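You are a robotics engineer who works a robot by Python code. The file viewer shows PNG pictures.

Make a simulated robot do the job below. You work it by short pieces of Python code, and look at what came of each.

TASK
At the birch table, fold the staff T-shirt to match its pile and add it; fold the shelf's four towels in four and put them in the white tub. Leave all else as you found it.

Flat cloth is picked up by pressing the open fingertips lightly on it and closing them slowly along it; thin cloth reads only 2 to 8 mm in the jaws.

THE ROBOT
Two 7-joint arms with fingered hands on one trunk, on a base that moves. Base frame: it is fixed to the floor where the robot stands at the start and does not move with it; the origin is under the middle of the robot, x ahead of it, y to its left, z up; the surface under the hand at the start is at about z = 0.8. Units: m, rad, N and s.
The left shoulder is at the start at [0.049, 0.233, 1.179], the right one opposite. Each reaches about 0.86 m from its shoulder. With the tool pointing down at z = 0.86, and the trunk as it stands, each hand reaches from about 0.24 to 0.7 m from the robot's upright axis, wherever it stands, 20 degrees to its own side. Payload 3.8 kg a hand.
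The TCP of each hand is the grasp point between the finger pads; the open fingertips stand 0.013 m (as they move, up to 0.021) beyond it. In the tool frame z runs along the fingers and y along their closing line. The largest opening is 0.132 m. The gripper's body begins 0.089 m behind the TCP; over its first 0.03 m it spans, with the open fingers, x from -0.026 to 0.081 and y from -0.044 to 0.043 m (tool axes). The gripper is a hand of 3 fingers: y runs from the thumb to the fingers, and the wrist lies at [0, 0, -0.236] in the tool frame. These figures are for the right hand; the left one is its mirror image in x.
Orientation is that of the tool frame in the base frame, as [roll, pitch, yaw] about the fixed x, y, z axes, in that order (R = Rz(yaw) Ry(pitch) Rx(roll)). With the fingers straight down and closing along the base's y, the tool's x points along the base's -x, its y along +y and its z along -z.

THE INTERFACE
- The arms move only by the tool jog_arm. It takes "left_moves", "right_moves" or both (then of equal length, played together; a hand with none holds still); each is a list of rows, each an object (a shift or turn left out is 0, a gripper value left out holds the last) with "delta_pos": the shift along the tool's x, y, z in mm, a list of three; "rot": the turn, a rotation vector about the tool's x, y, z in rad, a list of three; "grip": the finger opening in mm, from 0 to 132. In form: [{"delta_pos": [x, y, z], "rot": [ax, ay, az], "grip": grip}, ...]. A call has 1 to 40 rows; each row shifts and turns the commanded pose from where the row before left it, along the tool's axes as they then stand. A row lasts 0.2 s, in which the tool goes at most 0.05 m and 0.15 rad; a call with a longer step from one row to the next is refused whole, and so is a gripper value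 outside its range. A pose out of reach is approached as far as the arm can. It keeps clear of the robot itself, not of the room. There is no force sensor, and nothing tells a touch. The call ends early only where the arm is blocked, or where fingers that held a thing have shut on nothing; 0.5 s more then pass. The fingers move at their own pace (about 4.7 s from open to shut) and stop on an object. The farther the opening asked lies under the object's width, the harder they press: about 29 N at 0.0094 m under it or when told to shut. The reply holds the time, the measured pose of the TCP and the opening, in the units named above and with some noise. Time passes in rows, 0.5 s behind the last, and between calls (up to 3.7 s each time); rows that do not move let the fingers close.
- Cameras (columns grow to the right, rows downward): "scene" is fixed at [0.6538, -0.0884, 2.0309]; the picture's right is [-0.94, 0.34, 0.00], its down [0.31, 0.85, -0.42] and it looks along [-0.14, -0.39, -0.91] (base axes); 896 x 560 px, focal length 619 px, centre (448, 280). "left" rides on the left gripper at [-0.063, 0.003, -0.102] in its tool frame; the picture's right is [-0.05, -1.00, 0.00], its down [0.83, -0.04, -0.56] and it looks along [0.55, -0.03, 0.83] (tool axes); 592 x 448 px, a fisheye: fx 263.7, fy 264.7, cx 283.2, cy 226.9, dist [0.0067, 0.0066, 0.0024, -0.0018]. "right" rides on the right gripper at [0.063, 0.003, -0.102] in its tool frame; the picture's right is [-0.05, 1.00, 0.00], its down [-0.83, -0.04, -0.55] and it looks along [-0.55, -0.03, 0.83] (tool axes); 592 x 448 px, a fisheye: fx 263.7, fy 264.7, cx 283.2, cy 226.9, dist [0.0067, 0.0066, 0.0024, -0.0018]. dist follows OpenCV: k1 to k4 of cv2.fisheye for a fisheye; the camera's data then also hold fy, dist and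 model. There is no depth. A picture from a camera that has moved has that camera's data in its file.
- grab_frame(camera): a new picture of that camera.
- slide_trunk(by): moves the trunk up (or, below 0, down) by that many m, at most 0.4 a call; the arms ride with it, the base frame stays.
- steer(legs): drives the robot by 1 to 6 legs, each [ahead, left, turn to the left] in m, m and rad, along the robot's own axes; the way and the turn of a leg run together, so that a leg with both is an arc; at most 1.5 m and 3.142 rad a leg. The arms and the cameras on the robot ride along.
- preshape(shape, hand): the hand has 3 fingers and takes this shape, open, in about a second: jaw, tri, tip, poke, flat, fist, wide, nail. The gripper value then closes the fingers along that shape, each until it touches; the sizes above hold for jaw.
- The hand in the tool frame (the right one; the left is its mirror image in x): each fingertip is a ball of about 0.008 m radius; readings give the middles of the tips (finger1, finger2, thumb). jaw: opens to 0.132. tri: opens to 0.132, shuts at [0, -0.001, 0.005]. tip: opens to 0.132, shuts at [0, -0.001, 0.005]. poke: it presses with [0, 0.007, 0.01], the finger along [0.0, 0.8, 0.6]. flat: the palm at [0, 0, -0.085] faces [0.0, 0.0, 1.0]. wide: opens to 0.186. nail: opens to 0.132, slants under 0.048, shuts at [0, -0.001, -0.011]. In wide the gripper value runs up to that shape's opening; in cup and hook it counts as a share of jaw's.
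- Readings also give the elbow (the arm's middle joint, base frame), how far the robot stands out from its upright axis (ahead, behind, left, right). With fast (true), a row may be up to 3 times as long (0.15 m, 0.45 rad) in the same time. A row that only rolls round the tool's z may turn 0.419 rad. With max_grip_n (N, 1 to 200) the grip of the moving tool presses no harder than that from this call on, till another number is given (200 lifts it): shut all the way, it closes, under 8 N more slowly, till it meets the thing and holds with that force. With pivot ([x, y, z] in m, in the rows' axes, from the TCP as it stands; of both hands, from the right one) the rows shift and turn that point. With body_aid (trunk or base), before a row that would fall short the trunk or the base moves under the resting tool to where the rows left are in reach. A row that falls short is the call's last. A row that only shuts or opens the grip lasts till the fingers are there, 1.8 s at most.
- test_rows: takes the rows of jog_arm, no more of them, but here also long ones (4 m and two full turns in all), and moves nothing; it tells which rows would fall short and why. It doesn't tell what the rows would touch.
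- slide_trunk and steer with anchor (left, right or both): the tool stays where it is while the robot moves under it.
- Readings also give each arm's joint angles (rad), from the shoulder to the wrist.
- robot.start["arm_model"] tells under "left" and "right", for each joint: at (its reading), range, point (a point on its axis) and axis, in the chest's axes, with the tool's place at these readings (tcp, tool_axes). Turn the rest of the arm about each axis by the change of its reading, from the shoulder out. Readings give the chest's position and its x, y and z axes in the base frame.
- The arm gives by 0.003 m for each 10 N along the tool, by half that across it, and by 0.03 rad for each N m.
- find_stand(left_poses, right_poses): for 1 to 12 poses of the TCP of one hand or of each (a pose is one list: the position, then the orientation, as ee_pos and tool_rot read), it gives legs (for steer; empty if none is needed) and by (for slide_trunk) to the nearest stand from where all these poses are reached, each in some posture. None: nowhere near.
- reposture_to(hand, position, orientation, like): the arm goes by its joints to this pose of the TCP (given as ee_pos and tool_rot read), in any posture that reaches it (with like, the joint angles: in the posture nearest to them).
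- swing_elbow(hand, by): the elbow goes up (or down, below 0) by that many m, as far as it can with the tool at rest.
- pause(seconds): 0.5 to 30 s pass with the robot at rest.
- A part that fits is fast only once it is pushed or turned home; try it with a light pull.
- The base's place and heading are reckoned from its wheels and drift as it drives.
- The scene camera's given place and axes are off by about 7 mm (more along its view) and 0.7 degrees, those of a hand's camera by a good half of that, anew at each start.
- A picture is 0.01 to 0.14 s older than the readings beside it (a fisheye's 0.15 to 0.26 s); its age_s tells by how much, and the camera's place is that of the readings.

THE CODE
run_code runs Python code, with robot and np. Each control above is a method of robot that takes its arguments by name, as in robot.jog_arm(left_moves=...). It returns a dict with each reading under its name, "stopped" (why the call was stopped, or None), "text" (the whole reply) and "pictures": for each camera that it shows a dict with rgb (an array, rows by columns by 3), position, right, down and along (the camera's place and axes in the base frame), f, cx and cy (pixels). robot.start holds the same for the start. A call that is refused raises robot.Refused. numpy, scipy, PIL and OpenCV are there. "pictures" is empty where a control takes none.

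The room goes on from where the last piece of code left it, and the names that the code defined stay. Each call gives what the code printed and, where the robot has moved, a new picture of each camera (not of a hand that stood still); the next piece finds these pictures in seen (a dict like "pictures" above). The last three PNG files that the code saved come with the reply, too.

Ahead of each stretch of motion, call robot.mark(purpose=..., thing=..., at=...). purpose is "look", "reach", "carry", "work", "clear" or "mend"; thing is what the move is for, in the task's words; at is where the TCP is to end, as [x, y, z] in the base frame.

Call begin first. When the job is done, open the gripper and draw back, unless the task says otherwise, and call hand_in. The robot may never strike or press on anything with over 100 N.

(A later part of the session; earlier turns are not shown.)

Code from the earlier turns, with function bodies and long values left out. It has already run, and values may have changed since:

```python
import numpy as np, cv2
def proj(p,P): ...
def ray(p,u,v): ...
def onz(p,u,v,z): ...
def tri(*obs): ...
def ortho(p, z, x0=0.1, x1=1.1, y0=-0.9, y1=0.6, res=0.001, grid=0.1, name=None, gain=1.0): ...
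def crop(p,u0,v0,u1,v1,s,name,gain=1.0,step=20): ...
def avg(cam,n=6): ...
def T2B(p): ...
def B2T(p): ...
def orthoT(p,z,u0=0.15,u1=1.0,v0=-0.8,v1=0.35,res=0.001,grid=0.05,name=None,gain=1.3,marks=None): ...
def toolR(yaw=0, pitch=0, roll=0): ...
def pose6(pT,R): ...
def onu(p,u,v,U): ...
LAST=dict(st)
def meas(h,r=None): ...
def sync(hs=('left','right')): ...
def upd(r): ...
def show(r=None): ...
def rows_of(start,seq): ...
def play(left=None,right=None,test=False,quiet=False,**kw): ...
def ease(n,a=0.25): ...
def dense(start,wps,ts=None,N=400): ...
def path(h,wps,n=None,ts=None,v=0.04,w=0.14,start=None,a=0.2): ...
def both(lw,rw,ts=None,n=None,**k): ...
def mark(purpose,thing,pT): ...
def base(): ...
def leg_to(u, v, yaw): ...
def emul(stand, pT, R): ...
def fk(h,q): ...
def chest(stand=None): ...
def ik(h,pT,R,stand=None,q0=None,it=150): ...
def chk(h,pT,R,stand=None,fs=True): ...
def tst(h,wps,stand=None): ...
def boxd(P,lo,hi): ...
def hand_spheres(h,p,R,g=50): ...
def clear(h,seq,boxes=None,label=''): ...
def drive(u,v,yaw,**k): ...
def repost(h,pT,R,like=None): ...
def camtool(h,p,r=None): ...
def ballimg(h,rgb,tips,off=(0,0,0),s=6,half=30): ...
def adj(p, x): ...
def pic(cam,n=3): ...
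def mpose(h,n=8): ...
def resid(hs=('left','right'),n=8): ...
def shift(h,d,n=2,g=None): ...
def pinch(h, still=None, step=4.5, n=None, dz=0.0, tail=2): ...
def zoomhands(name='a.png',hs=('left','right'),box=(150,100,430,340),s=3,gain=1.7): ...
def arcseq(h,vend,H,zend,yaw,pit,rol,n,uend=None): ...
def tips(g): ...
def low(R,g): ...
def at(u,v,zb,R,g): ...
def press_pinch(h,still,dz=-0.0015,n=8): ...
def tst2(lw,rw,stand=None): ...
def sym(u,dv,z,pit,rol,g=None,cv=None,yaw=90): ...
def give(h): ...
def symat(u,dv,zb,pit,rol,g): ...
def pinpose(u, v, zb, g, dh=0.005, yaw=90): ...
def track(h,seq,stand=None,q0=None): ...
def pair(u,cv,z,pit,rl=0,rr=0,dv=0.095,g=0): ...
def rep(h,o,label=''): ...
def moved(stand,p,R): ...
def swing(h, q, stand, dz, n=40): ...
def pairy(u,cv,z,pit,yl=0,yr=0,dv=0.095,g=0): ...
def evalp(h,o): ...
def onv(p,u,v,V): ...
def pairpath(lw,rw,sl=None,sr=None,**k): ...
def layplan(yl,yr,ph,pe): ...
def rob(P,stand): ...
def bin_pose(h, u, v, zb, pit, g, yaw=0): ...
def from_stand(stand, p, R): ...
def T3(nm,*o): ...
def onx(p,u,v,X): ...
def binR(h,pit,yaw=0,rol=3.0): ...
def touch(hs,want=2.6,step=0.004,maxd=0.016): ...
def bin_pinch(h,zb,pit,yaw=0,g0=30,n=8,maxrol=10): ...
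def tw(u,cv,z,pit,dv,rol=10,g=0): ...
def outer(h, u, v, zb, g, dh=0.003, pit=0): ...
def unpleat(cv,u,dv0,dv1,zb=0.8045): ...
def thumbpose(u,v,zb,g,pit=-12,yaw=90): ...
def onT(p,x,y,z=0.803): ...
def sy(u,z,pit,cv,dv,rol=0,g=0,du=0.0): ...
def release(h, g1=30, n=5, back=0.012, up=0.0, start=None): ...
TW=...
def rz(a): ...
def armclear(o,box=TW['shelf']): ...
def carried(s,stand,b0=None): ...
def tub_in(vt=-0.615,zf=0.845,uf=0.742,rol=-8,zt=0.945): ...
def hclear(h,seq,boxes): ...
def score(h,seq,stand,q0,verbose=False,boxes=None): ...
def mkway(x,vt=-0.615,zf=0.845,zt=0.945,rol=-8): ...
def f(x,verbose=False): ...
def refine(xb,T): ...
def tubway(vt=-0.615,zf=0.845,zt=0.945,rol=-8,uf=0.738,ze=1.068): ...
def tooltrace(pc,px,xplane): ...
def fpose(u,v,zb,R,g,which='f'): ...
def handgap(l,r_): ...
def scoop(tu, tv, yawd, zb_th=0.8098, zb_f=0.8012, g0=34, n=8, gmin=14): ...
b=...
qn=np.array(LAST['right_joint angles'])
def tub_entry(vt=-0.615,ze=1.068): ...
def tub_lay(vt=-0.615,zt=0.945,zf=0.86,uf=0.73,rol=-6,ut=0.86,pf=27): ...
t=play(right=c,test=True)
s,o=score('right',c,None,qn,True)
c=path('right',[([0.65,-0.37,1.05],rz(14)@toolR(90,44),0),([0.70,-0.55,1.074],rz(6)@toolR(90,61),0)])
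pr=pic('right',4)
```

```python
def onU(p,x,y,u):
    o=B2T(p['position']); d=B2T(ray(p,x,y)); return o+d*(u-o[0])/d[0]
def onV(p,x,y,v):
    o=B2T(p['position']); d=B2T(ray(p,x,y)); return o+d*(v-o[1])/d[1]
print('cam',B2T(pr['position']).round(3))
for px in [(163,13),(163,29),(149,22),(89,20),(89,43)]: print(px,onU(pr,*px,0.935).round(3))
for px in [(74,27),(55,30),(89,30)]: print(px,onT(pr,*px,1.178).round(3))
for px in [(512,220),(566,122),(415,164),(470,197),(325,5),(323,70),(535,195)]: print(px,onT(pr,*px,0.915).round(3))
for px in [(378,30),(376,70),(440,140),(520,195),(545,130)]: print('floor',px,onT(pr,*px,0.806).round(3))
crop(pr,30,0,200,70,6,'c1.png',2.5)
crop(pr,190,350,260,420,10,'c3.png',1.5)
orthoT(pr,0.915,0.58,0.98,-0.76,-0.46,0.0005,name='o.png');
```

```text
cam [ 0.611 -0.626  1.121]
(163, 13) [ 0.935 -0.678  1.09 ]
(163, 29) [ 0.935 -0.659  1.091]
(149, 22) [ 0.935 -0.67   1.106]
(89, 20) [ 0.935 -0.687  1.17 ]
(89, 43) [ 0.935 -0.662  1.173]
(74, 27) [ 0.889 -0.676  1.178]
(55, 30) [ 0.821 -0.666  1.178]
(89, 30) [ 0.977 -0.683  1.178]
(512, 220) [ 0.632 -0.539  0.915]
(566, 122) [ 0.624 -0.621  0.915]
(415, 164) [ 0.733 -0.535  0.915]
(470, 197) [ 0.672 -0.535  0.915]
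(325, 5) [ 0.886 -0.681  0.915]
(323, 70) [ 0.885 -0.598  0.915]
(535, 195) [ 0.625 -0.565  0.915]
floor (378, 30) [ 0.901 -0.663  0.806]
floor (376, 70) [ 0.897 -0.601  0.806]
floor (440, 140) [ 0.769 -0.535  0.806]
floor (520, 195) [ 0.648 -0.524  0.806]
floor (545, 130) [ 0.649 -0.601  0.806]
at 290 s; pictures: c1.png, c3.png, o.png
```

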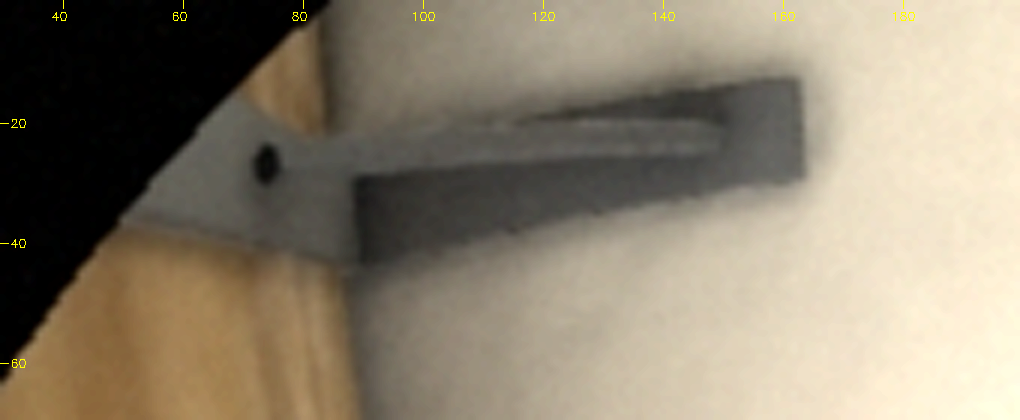

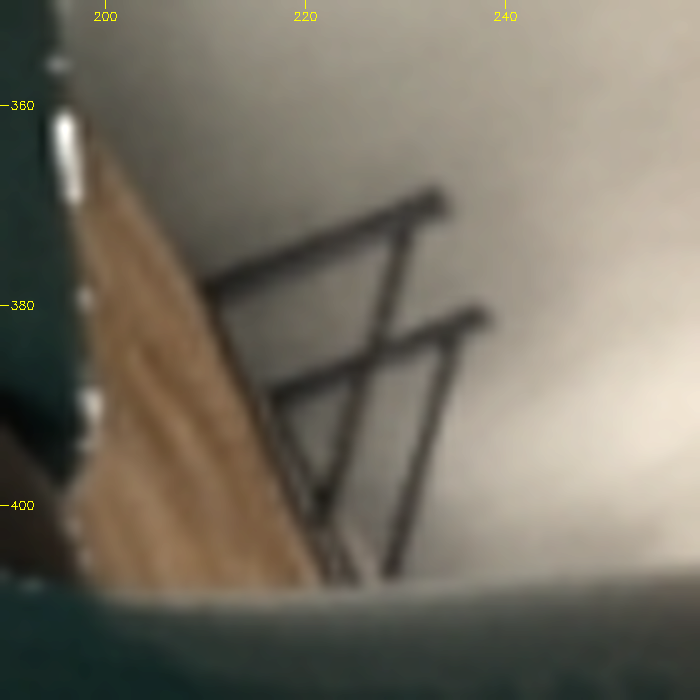

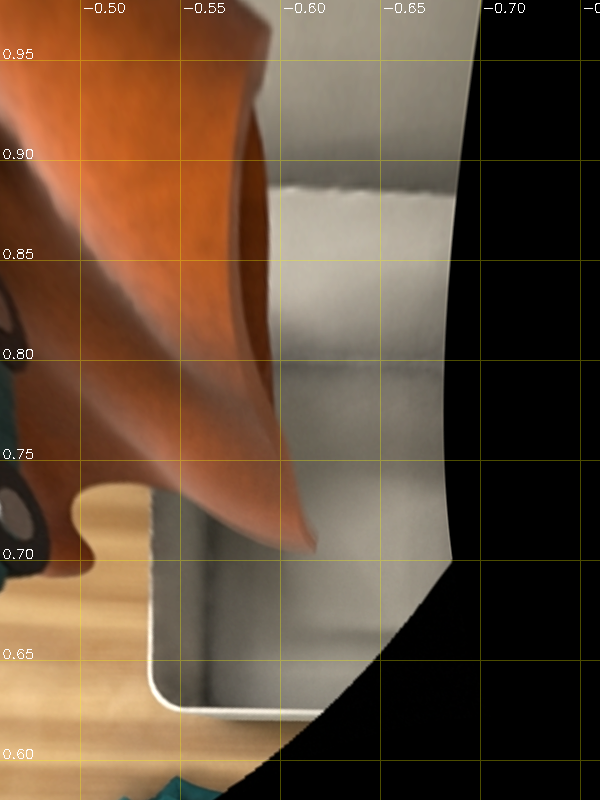

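```python
ps=pic('scene',6); pl=pic('left',5)
crop(ps,380,185,440,305,8,'c1.png',1.2); crop(pl,270,325,390,395,8,'c3.png',1.2); crop(pr,470,100,590,240,6,'c2.png',1.3);
```

```text
at 290 s; pictures: c1.png, c3.png, c2.png
```

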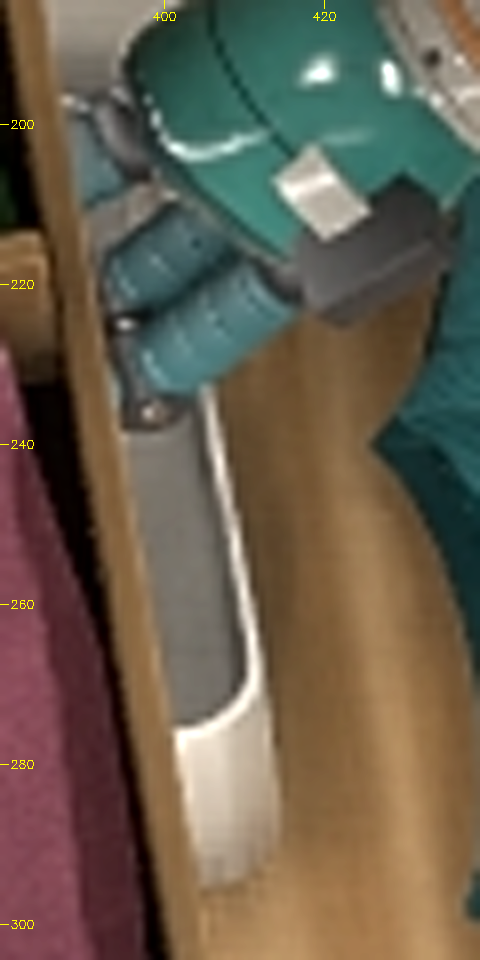

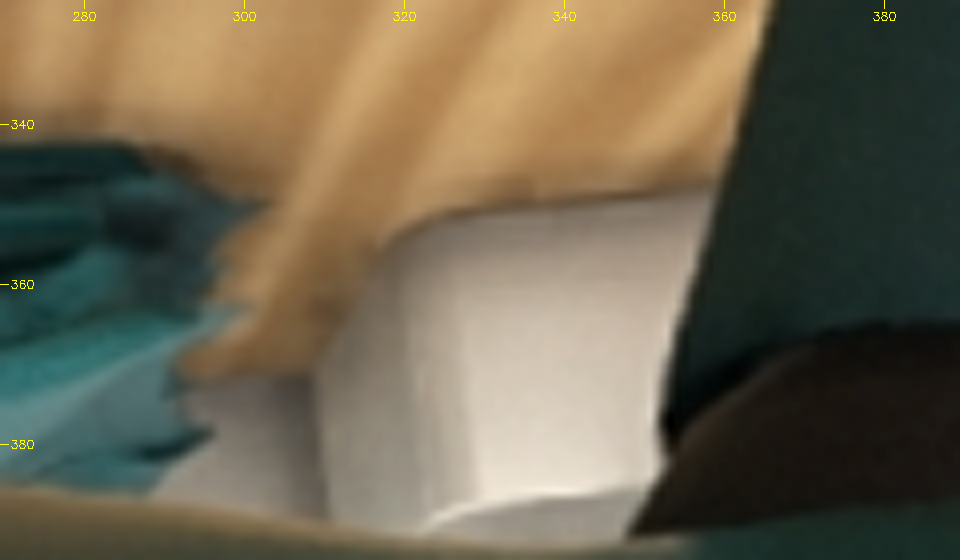

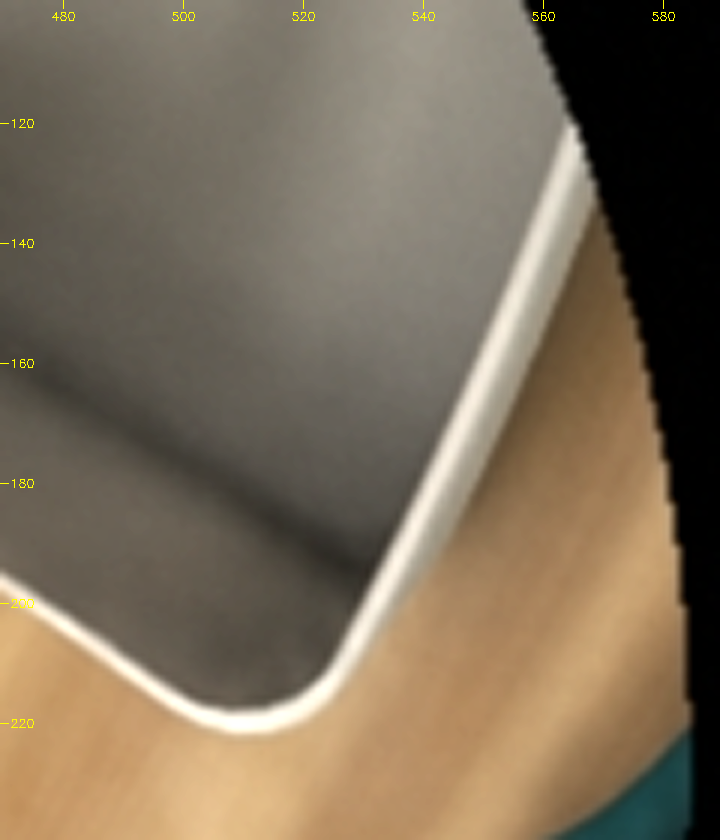

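```python
print('front bottom outer',onT(pr,568.5,134,0.8015).round(4),onT(pr,545,190,0.8015).round(4))
print('left bottom outer (left cam)',onT(pl,340,349.7,0.8015).round(4),onT(pl,355,348.2,0.8015).round(4))
print('scene bottom',onT(ps,406,295,0.8015).round(4))
for V in (-0.522,-0.527): print(V,'rim by left cam',onV(pl,340,386.6,V).round(4),'by right',onV(pr,480,202,V).round(4),'scene',onV(ps,402,276.5,V+0.008).round(4))
for z in (0.895,0.90,0.905):
    print(z,'front',onT(pr,553,150,z).round(3),'left',onT(pr,480,202,z).round(3),'back',onT(pr,324,40,z).round(3))
print(onT(pr,480,165,0.8045).round(3),onT(pr,377,50,0.8045).round(3))
```

```text
front bottom outer [ 0.6239 -0.6083  0.8015] [ 0.6243 -0.5433  0.8015]
left bottom outer (left cam) [ 0.6881 -0.5401  0.8015] [ 0.7316 -0.5432  0.8015]
scene bottom [ 0.6519 -0.5156  0.8015]
-0.522 rim by left cam [ 0.6653 -0.522   0.9049] by right [ 0.6703 -0.522   0.883 ] scene [ 0.6542 -0.514   0.9005]
-0.527 rim by left cam [ 0.6668 -0.527   0.904 ] by right [ 0.6675 -0.527   0.8945] scene [ 0.6541 -0.519   0.8899]
0.895 front [ 0.627 -0.597  0.895] left [ 0.667 -0.527  0.895] back [ 0.912 -0.638  0.895]
0.9 front [ 0.627 -0.598  0.9  ] left [ 0.666 -0.529  0.9  ] back [ 0.905 -0.637  0.9  ]
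0.905 front [ 0.626 -0.599  0.905] left [ 0.665 -0.532  0.905] back [ 0.899 -0.637  0.905]
[ 0.707 -0.529  0.804] [ 0.901 -0.632  0.804]
at 290 s; pictures: none, as the robot has not moved
```

```python
def onS(p,x,y,c,rad):
    o=B2T(p['position']); d=B2T(ray(p,x,y)); d=d/np.linalg.norm(d); b=d@(o-c); t=-b+np.sqrt(b*b-((o-c)@(o-c)-rad*rad)); return o+t*d
c0=meas('right')[0]
for px,rad in (((462,84),0.14),((462,84),0.155),((437,218),0.14),((290,69),0.075),((300,308),0.075)): print(px,rad,(onS(pr,*px,c0,rad)-c0).round(3))
TW={'shelf':(np.array([0.651,-0.71,1.172]),np.array([0.94,0.9,1.235])),
    'tubL':(np.array([0.624,-0.532,0.8]),np.array([0.905,-0.526,0.905])),
    'tubR':(np.array([0.624,-0.71,0.8]),np.array([0.905,-0.703,0.905])),
    'tubF':(np.array([0.623,-0.71,0.8]),np.array([0.63,-0.526,0.905])),
    'tubB':(np.array([0.898,-0.71,0.8]),np.array([0.905,-0.526,0.905]))}
def tub_lay(vt=-0.617,zt=0.945,zf=0.845,uf=0.718,rol=-5,ut=0.85,pf=24):
    return [([0.765,vt,1.06],toolR(90,68),0),([ut-0.01,vt,zt+0.05],toolR(90,66),0),([ut-0.004,vt,zt+0.005],toolR(90,60),0),([ut-0.035,vt,zt-0.025],toolR(90,50),0),([0.765,vt,(zt+zf)/2-0.012],toolR(90,37,rol/2),0),([uf,vt,zf],toolR(90,pf,rol),0)]
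c=path('right',tub_lay(),v=0.03); s,o=score('right',c,None,np.array(LAST['right_joint angles']),True); rep('right',o)
clear('right',c,TW); t=play(right=c,test=True)
```

```text
(462, 84) 0.14 [-0.01  -0.069 -0.122]
(462, 84) 0.155 [-0.001 -0.068 -0.139]
(437, 218) 0.14 [-0.015  0.036 -0.135]
(290, 69) 0.075 [ 0.031 -0.065 -0.022]
(300, 308) 0.075 [-0.006  0.074 -0.011]
mg 0.64 err 0.0003 elb -0.632 arm 0.028 hand 0.014 dq 0.19 score 0.59
    right maxerr 0.0003 elb vmin -0.632 zmin 1.11 end elb [ 0.33 -0.57  1.13] wr vmin -0.618 margins [1.6  0.9  1.26 0.64 1.04 1.12 2.53]
 right 21 rows; clearance {'shelf': (0.014, 2, 3), 'tubL': (0.042, 20, 3), 'tubR': (0.027, 20, 4), 'tubF': (0.015, 20, 3), 'tubB': (0.103, 10, 5)} zmin 0.856 vmin -0.704
test 21 rows, step 1 : every row is in reach
right fingertips at the last pose, as now bent (base frame): [[0.597, -0.738, 0.842], [0.602, -0.715, 0.839], [0.615, -0.728, 0.848]]
at 290 s; pictures: scene
```

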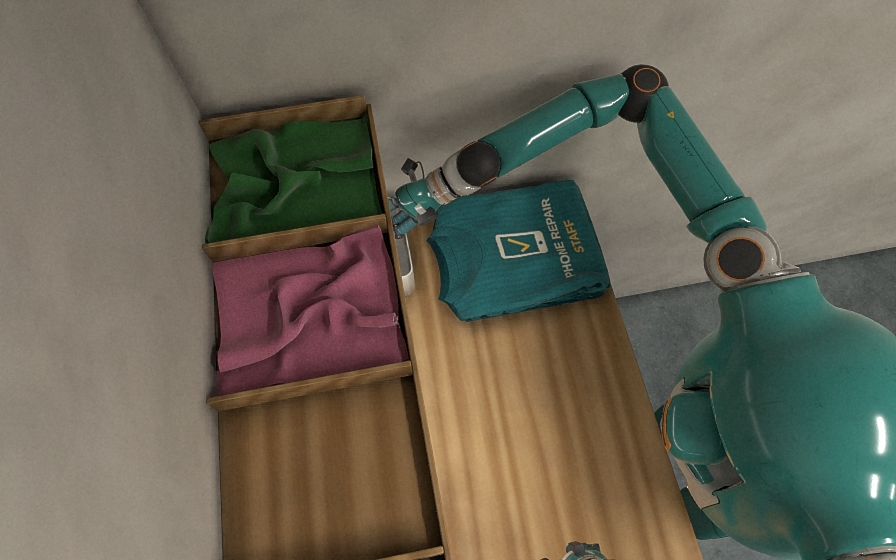

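```python
def tub_lay(vt=-0.614,zt=0.945,zf=0.842,uf=0.715,rol=-4,ut=0.853,pf=24):
    return [([0.755,vt,1.054],toolR(90,68),0),([ut-0.01,vt,zt+0.045],toolR(90,66),0),([ut-0.004,vt,zt+0.003],toolR(90,60),0),([ut-0.035,vt,zt-0.025],toolR(90,50),0),([0.765,vt,(zt+zf)/2-0.014],toolR(90,37,rol/2),0),([uf,vt,zf],toolR(90,pf,rol),0)]
c=path('right',tub_lay(),v=0.025); s,o=score('right',c,None,np.array(LAST['right_joint angles']),True); clear('right',c,TW)
t=play(right=c,test=True)
if 'every row' in t['text']:
    mark('carry','orange towel',c[-1][0])
    r=play(right=c); pr=pic('right',4); crop(pr,40,0,440,400,2,'c2.png',2.0)
```

```text
mg 0.62 err 0.0003 elb -0.632 arm 0.033 hand 0.018 dq 0.18 score 0.78
 right 25 rows; clearance {'shelf': (0.018, 2, 3), 'tubL': (0.04, 24, 3), 'tubR': (0.025, 24, 4), 'tubF': (0.011, 24, 3), 'tubB': (0.099, 12, 5)} zmin 0.853 vmin -0.701
test 25 rows, step 1 : every row is in reach
right fingertips at the last pose, as now bent (base frame): [[0.595, -0.735, 0.839], [0.599, -0.711, 0.836], [0.612, -0.725, 0.845]]
t 296.1 stopped None base [ 0.093 -0.082] -4.6
left p [0.4844 0.0404 0.925 ] dp(mm) [-0.6  0.4  0. ] dR [ 0.1  0.1 -0.1] g 29.5 elb [0.399 0.363 1.234] q [1.78, 1.306, -1.536, 2.3, -1.59, 1.121, 1.473]
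right p [ 0.7139 -0.6133  0.8432] dp(mm) [-1.1  0.7  1.2] dR [-0.  -0.2  0.1] g 9.5 elb [ 0.329 -0.572  1.134] q [1.36, 1.171, -1.302, 0.977, -1.552, 0.881, 0.031]
at 296 s; pictures: scene, right, c2.png
```

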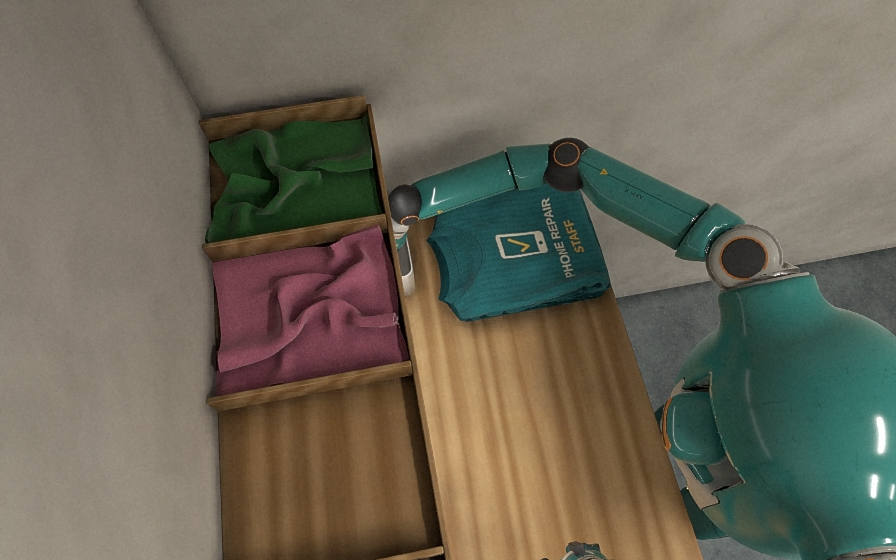

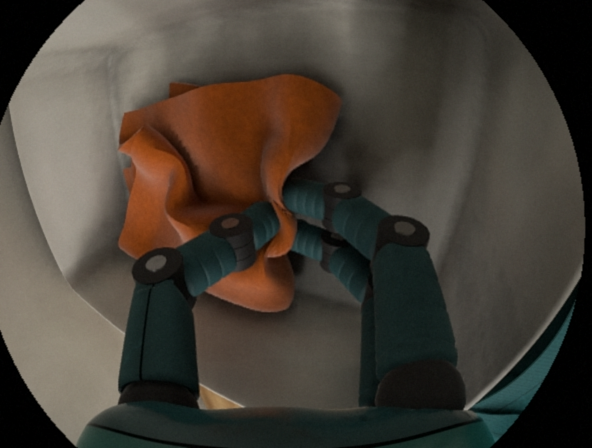

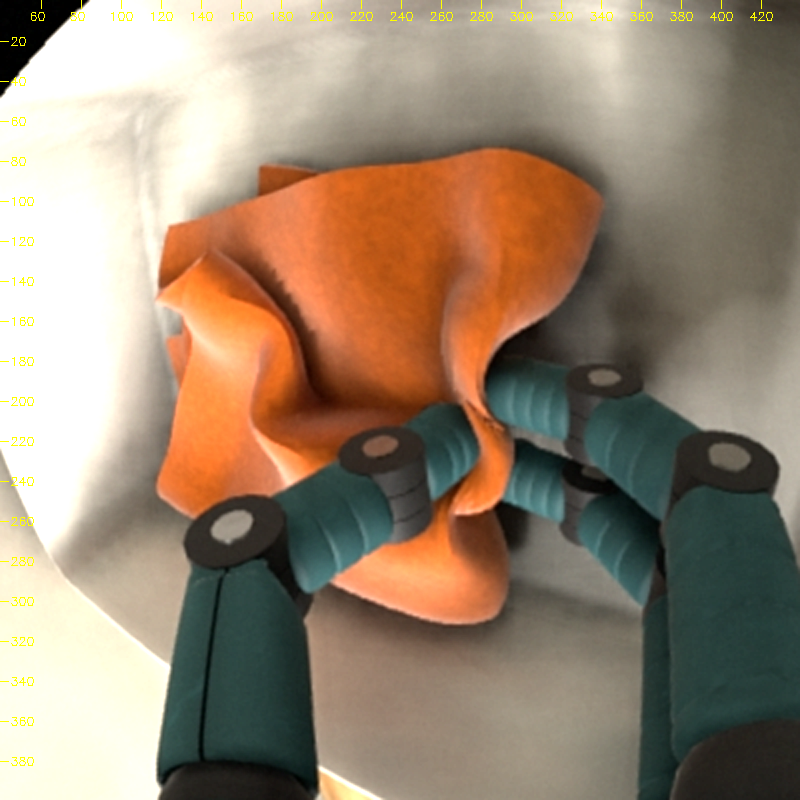

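```python
pr=pic('right',8); crop(pr,100,60,350,330,4,'c2.png',2.0)
orthoT(pr,0.82,0.64,0.92,-0.73,-0.49,0.0004,name='o.png',gain=2.0);
```

```text
at 296 s; pictures: c2.png, o.png
```

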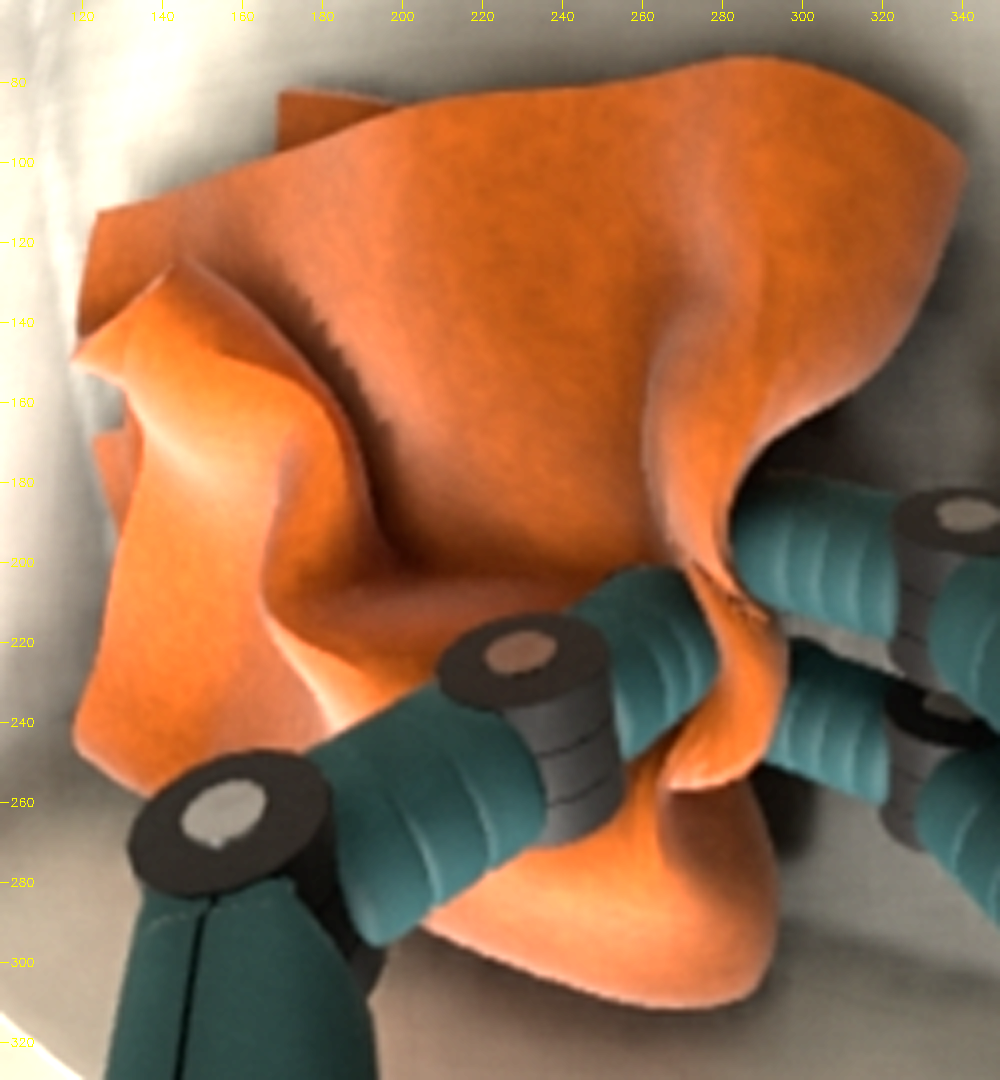

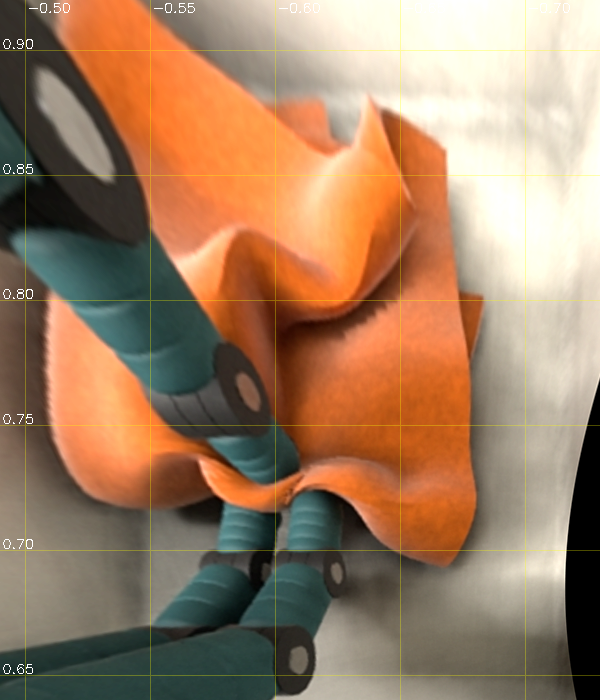

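```python
def tub_out(vt=-0.614,g=0): return [([0.745,vt,0.90],toolR(90,38,-2),g),([0.775,vt,0.99],toolR(90,58),g),([0.75,vt+0.01,1.056],toolR(90,66),g),([0.69,-0.52,1.07],rz(7)@toolR(90,57),g),([0.62,-0.36,1.05],rz(12)@toolR(90,36),g)]
qn=np.array(LAST['right_joint angles'])
for vv,u0,pe in ((-0.25,0.37,-20),(-0.22,0.37,-20),(-0.28,0.37,-22)):
    a=path('right',tub_out()+[([0.47,vv-0.02,1.0],toolR(90,4),0),([u0,vv,0.968],toolR(90,-14),0)],v=0.04)
    b=path('right',[([u0+0.005,vv,0.94],toolR(90,-15),0),([u0+0.06,vv,0.89],toolR(90,-18),0),([u0+0.14,vv,0.845],toolR(90,pe),0),([u0+0.225,vv,0.832],toolR(90,pe),0)],start=a[-1],v=0.025)
    s,o=score('right',a+b,None,qn,True); rep('right',o); print(o[len(a)-1][0].round(2),o[-1][0].round(2))
clear('right',a+b,TW)
t=play(right=a+b,test=True)
```

```text
mg 0.23 err 0.0003 elb -0.63 arm 0.048 hand 0.017 dq 0.23 score 0.74
    right maxerr 0.0003 elb vmin -0.63 zmin 1.12 end elb [ 0.43 -0.41  1.12] wr vmin -0.614 margins [1.23 0.89 1.19 0.23 0.9  0.37 1.56]
[ 1.68  1.13 -1.21  2.29 -1.22  1.56  1.44] [ 1.59  0.61 -1.38  1.05 -1.39  1.63  0.67]
mg 0.26 err 0.0003 elb -0.63 arm 0.048 hand 0.017 dq 0.23 score 0.74
    right maxerr 0.0003 elb vmin -0.63 zmin 1.11 end elb [ 0.44 -0.39  1.11] wr vmin -0.614 margins [1.21 0.89 1.19 0.26 0.9  0.37 1.49]
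[ 1.7   1.03 -1.21  2.26 -1.22  1.57  1.52] [ 1.6   0.54 -1.37  1.01 -1.39  1.64  0.7 ]
mg 0.21 err 0.0003 elb -0.63 arm 0.048 hand 0.017 dq 0.23 score 0.72
    right maxerr 0.0003 elb vmin -0.63 zmin 1.12 end elb [ 0.43 -0.42  1.12] wr vmin -0.614 margins [1.26 0.89 1.18 0.21 0.9  0.34 1.65]
[ 1.66  1.24 -1.22  2.31 -1.21  1.57  1.35] [ 1.58  0.64 -1.39  1.   -1.37  1.67  0.6 ]
 right 44 rows; clearance {'shelf': (0.017, 11, 3), 'tubL': (0.042, 0, 3), 'tubR': (0.028, 0, 4), 'tubF': (0.015, 0, 3), 'tubB': (0.145, 3, 7)} zmin 0.846 vmin -0.701
test 44 rows, step 2 : every row is in reach
right fingertips at the last pose, as now bent (base frame): [[0.529, -0.385, 0.833], [0.533, -0.361, 0.833], [0.547, -0.376, 0.829]]
at 296 s; pictures: scene
```

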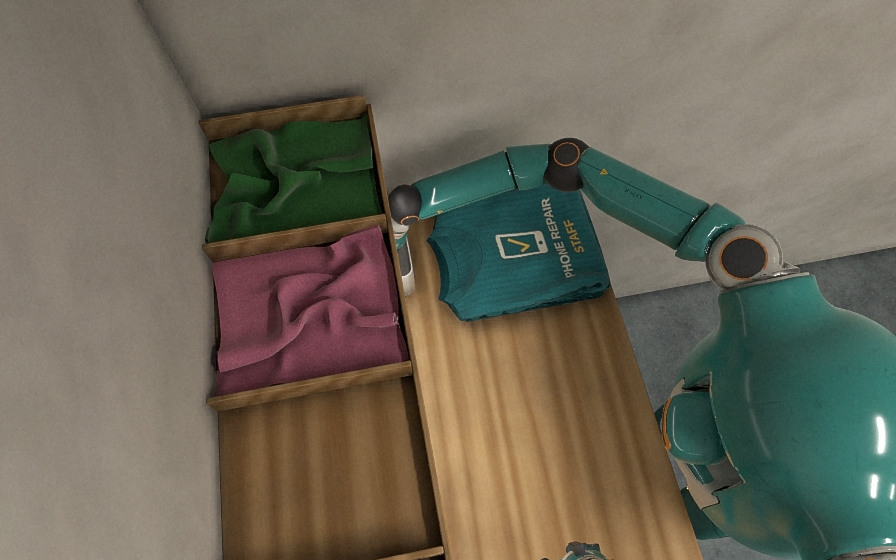

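```python
vv,u0=-0.22,0.37
a=path('right',tub_out()+[([0.47,vv-0.02,1.0],toolR(90,4),0),([u0,vv,0.975],toolR(90,-14),0)],v=0.04)
mark('mend','orange towel',a[-1][0])
r=play(right=a)
ps=pic('scene',5); pl=pic('left',3)
crop(ps,500,340,640,490,5,'c1.png',1.3); crop(pl,120,260,320,400,4,'c3.png',1.5);
```

```text
t 302.4 stopped None base [ 0.093 -0.082] -4.6
left p [0.4844 0.0404 0.925 ] dp(mm) [-0.6  0.4  0. ] dR [ 0.1  0.1 -0.1] g 29.5 elb [0.399 0.363 1.234] q [1.782, 1.307, -1.536, 2.302, -1.588, 1.122, 1.475]
right p [ 0.3694 -0.2202  0.9761] dp(mm) [-0.6 -0.2  1.1] dR [ 0.  0. -0.] g 9.0 elb [ 0.381 -0.516  1.207] q [1.724, 1.035, -1.211, 2.257, -1.197, 1.566, 1.517]
at 304 s; pictures: scene, right, c1.png, c3.png
```

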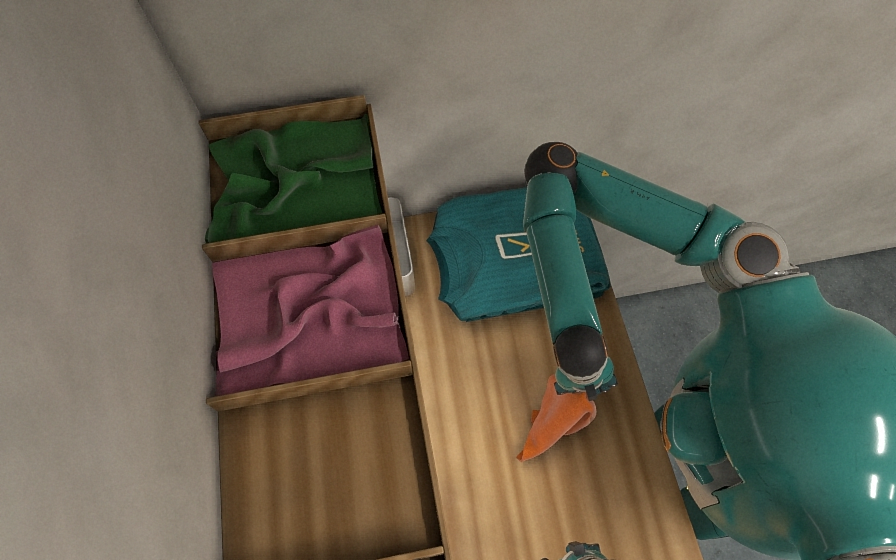

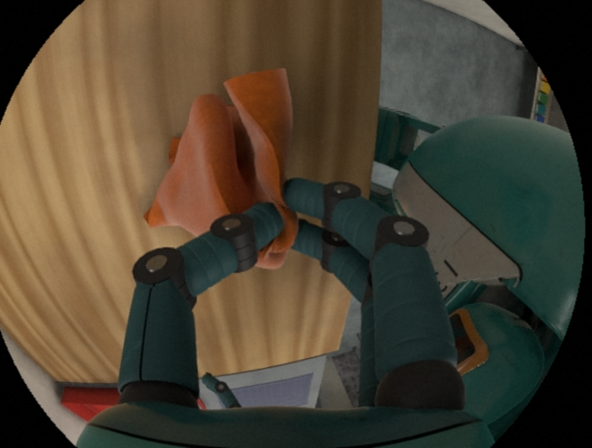

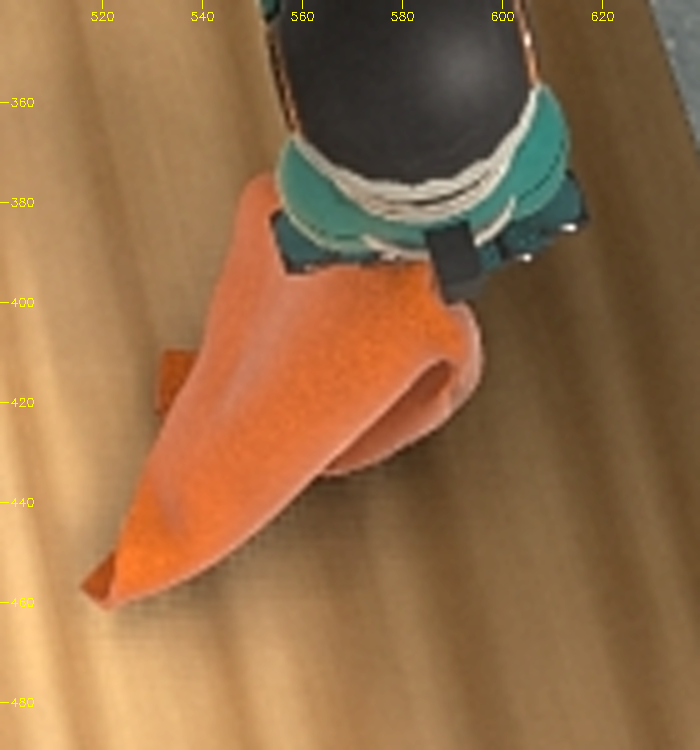

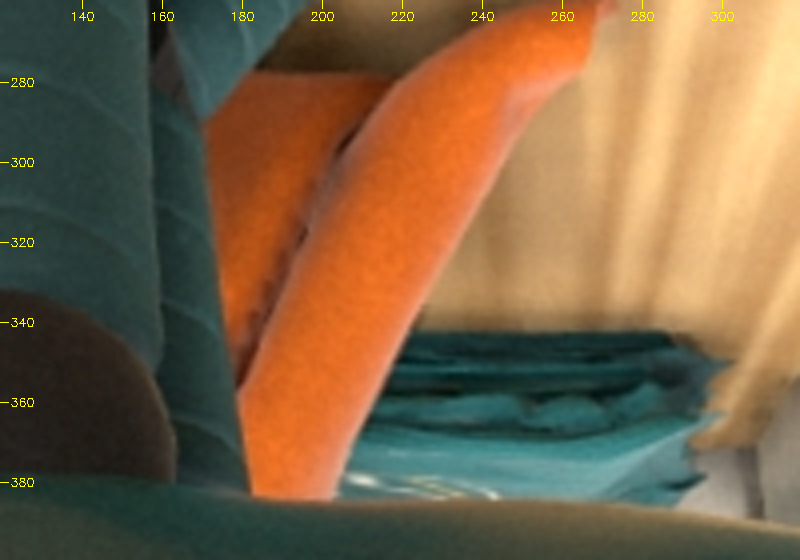

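```python
a=path('right',[([0.44,-0.225,1.035],toolR(90,0),0),([0.585,-0.23,1.06],toolR(90,20),0)],v=0.035)
clear('right',a,TW); mark('mend','orange towel',a[-1][0])
t=play(right=a,test=True)
if 'every row' in t['text']:
    r=play(right=a)
    ps=pic('scene',5); pl=pic('left',3)
    crop(ps,400,320,540,490,5,'c1.png',1.3); crop(pl,230,220,430,400,4,'c3.png',1.5);
```

```text
right 9 rows; clearance {'shelf': (0.058, 8, 7), 'tubL': (0.328, 8, 4), 'tubR': (0.463, 8, 4), 'tubF': (0.328, 8, 4), 'tubB': (0.452, 8, 7)} zmin 1.009 vmin -0.317
test 9 rows, step 1 : every row is in reach
right fingertips at the last pose, as now bent (base frame): [[0.53, -0.334, 1.054], [0.533, -0.31, 1.054], [0.544, -0.324, 1.062]]
t 306.4 stopped None base [ 0.093 -0.082] -4.6
left p [0.4844 0.0404 0.9251] dp(mm) [-0.6  0.4  0.1] dR [ 0.1  0.1 -0.1] g 29.5 elb [0.399 0.362 1.235] q [1.778, 1.306, -1.538, 2.3, -1.59, 1.121, 1.473]
right p [ 0.5839 -0.2303  1.0613] dp(mm) [-1.1 -0.3  1.3] dR [ 0.2  0.  -0.2] g 8.9 elb [ 0.383 -0.502  1.246] q [1.864, 1.025, -1.18, 1.92, -1.635, 1.557, 1.241]
at 311 s; pictures: scene, right, c1.png, c3.png
```

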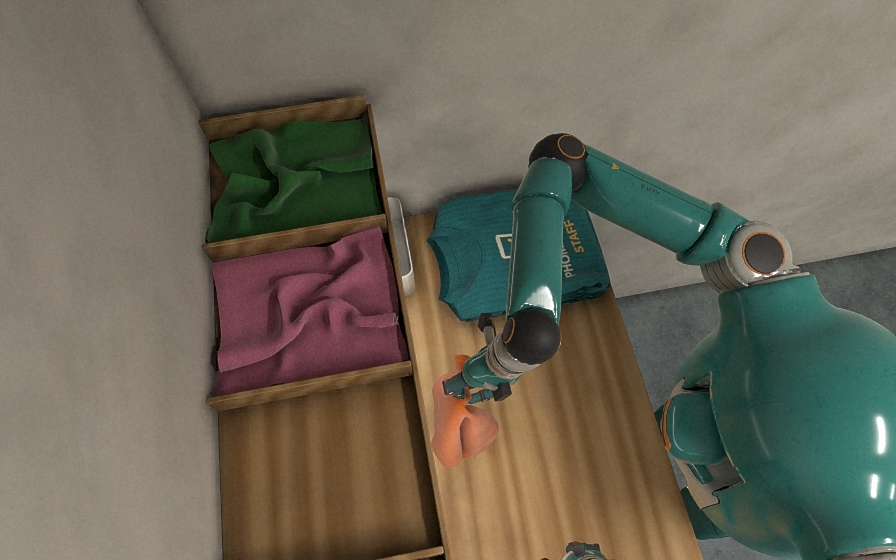

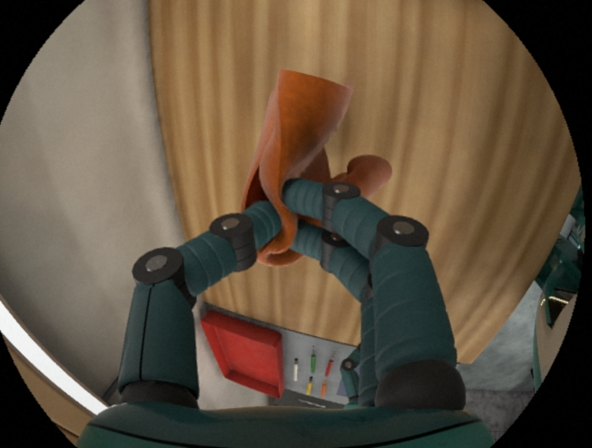

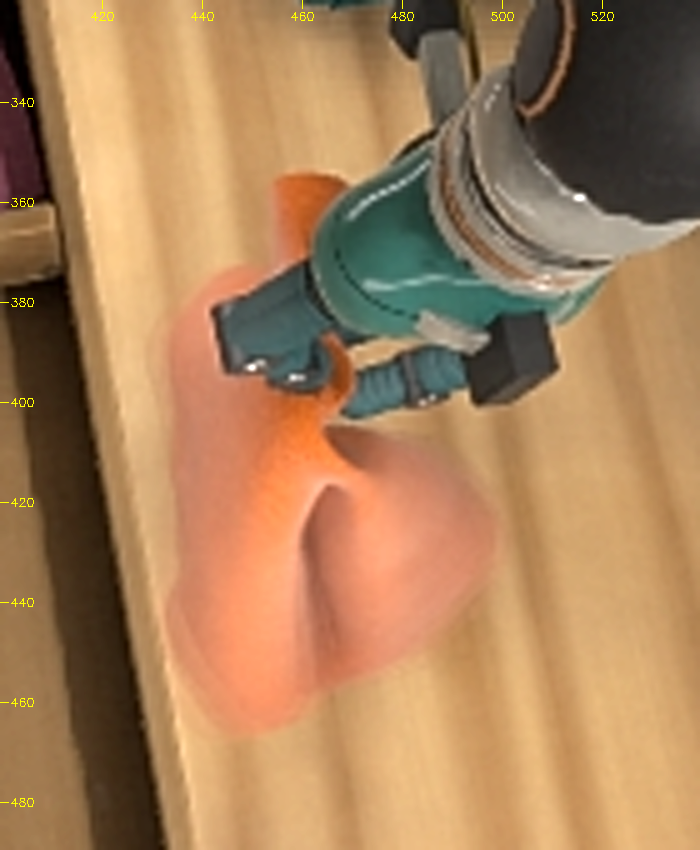

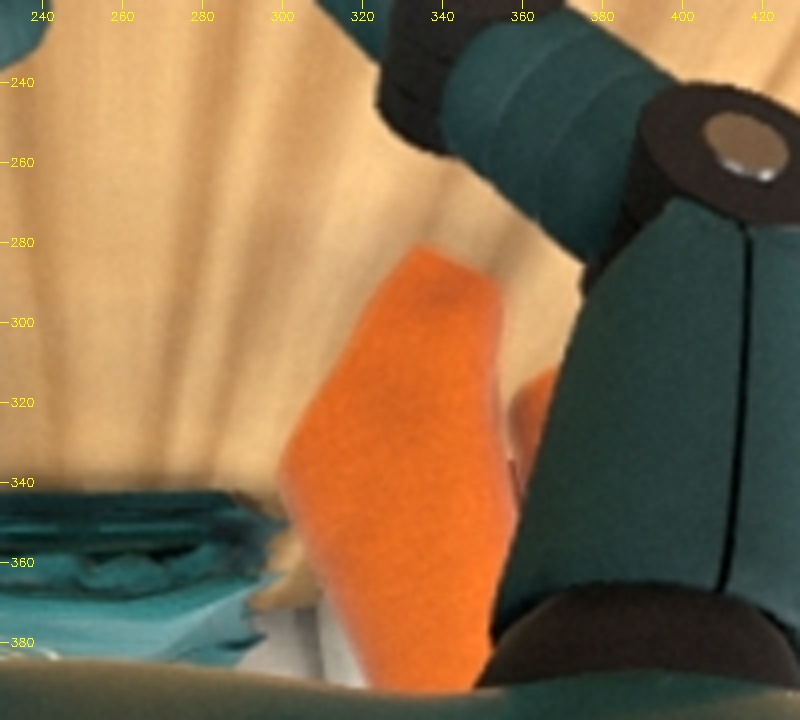

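```python
mark('mend','orange towel',[0.31,-0.14,0.84])
drive(0.0,-0.12,0,anchor='right')
lw=[([0.42,0.11,0.95],toolR(90,5,-10),34)]
rw=[([0.58,-0.14,1.075],toolR(180,16),0)]
l,r1=both(lw,rw)
r2=path('right',[([0.565,-0.14,1.03],toolR(180,16),0),([0.49,-0.14,0.95],toolR(180,15),0),([0.39,-0.14,0.87],toolR(180,12),0),([0.305,-0.14,0.838],toolR(180,6),0)],start=r1[-1],v=0.028)
clear('right',r1+r2,TW); print(handgap(l+[l[-1]]*len(r2),r1+r2)); o=track('right',r1+r2); rep('right',o)
t=play(left=l,right=r1+r2,test=True)
if 'every row' in t['text']:
    r=play(left=l,right=r1)
    ps=pic('scene',4); crop(ps,400,360,560,540,5,'c1.png',1.3)
```

```text
t 314.5 stopped None base [-0.    -0.119] 0.3
left p [0.3807 0.0367 0.9252] dp(mm) [0. 0. 0.] dR [0. 0. 0.] g 29.5 elb [0.267 0.35  1.235] q [1.777, 1.304, -1.538, 2.299, -1.592, 1.119, 1.473]
right p [ 0.5865 -0.2258  1.0614] dp(mm) [0. 0. 0.] dR [0. 0. 0.] g 8.9 elb [ 0.346 -0.476  1.241] q [1.881, 0.899, -1.232, 1.564, -1.679, 1.525, 1.082]
 right 31 rows; clearance {'shelf': (0.015, 12, 4), 'tubL': (0.333, 0, 4), 'tubR': (0.469, 0, 4), 'tubF': (0.332, 0, 4), 'tubB': (0.458, 0, 7)} zmin 0.868 vmin -0.311
0.18
    right maxerr 0.0003 elb vmin -0.474 zmin 1.12 end elb [ 0.37 -0.42  1.12] wr vmin -0.225 margins [0.97 1.02 1.07 0.29 0.94 0.43 1.96]
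test 31 rows, step 1 : every row is in reach
left fingertips at the last pose, as now bent (base frame): [[0.412, 0.053, 0.941], [0.408, 0.03, 0.945], [0.456, 0.035, 0.948]]
right fingertips at the last pose, as now bent (base frame): [[0.289, -0.199, 0.836], [0.266, -0.195, 0.832], [0.28, -0.181, 0.836]]
t 318.5 stopped None base [-0.    -0.119] 0.3
left p [0.4204 0.1106 0.95  ] dp(mm) [0.4 0.6 0. ] dR [-0.2 -0.2 -0. ] g 32.2 elb [0.22  0.384 1.243] q [1.745, 1.485, -1.492, 2.143, -1.414, 1.152, 1.014]
right p [ 0.5799 -0.1402  1.0744] dp(mm) [-0.1 -0.2 -0.6] dR [-0.1  0.1  0.1] g 8.5 elb [ 0.365 -0.394  1.255] q [1.988, 0.654, -1.26, 1.333, -1.607, 1.588, -0.457]
at 320 s; pictures: scene, right, left, c1.png
```

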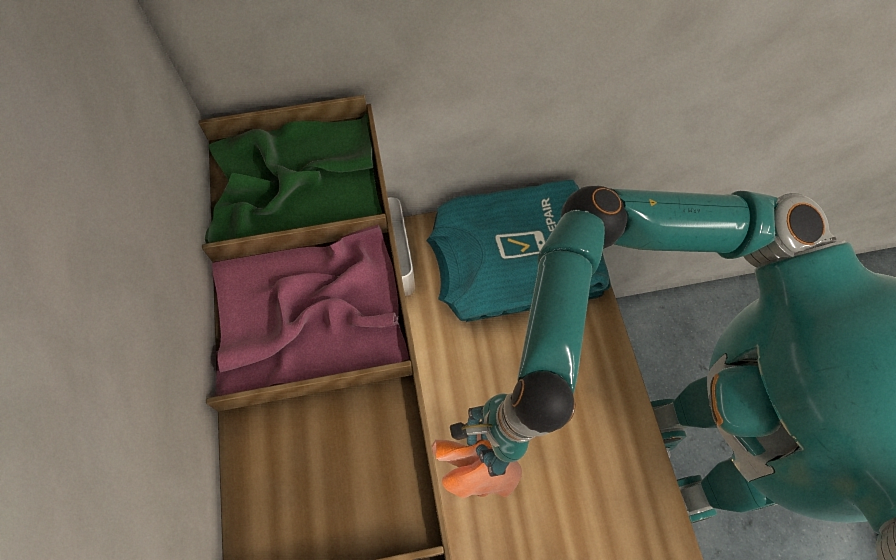

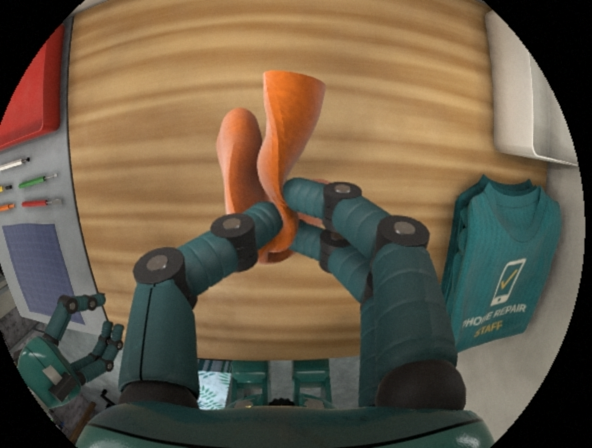

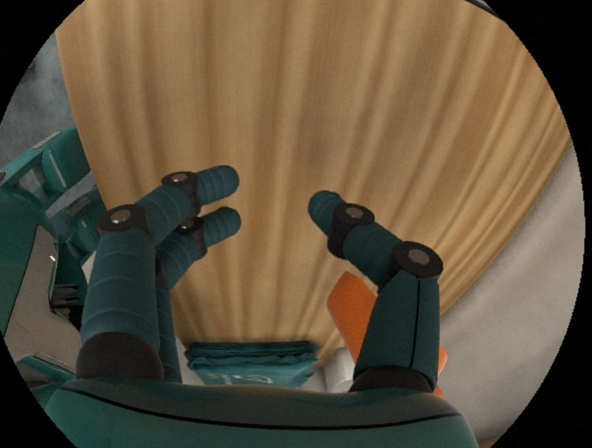

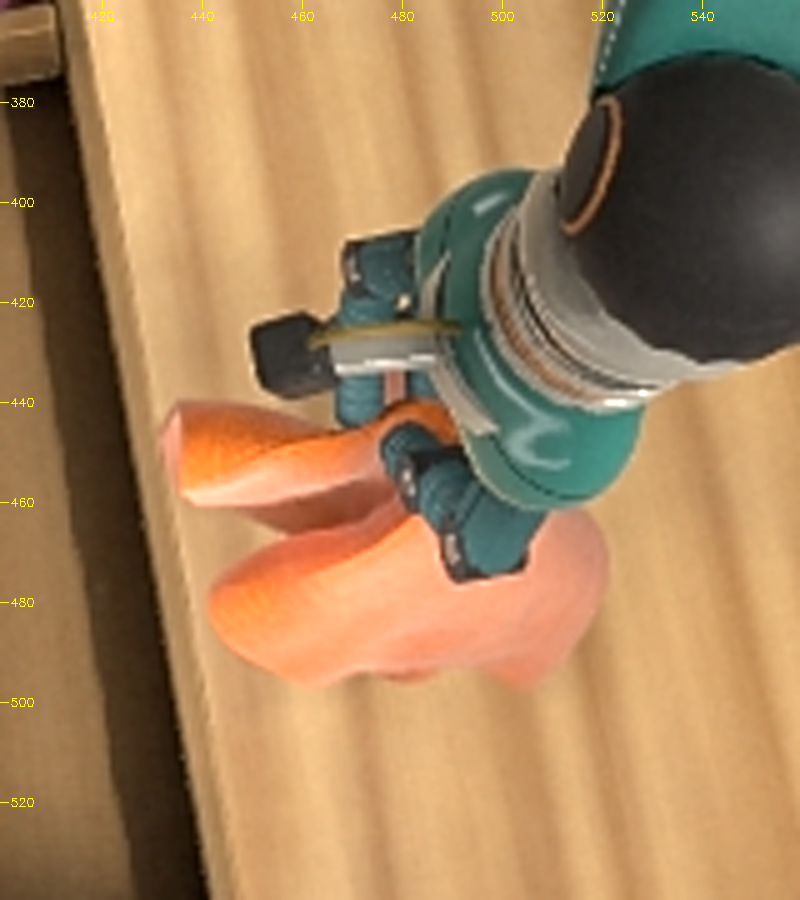

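```python
r=play(right=r2)
ps=pic('scene',5); pl=pic('left',3); pr=pic('right',3)
orthoT(ps,0.81,0.22,0.66,-0.36,0.06,0.0006,name='o.png');
```

```text
t 323.8 stopped None base [-0.    -0.119] 0.3
left p [0.4202 0.1103 0.9498] dp(mm) [ 0.2  0.3 -0.2] dR [-0.2 -0.2 -0. ] g 32.2 elb [0.22  0.384 1.243] q [1.742, 1.482, -1.494, 2.143, -1.414, 1.15, 1.014]
right p [ 0.3059 -0.1404  0.8373] dp(mm) [ 0.9 -0.4 -0.7] dR [-0.1 -0.3 -0.1] g 8.5 elb [ 0.366 -0.421  1.123] q [1.602, 0.621, -1.499, 2.227, -1.936, 1.468, 0.41]
at 324 s; pictures: scene, right, o.png
```

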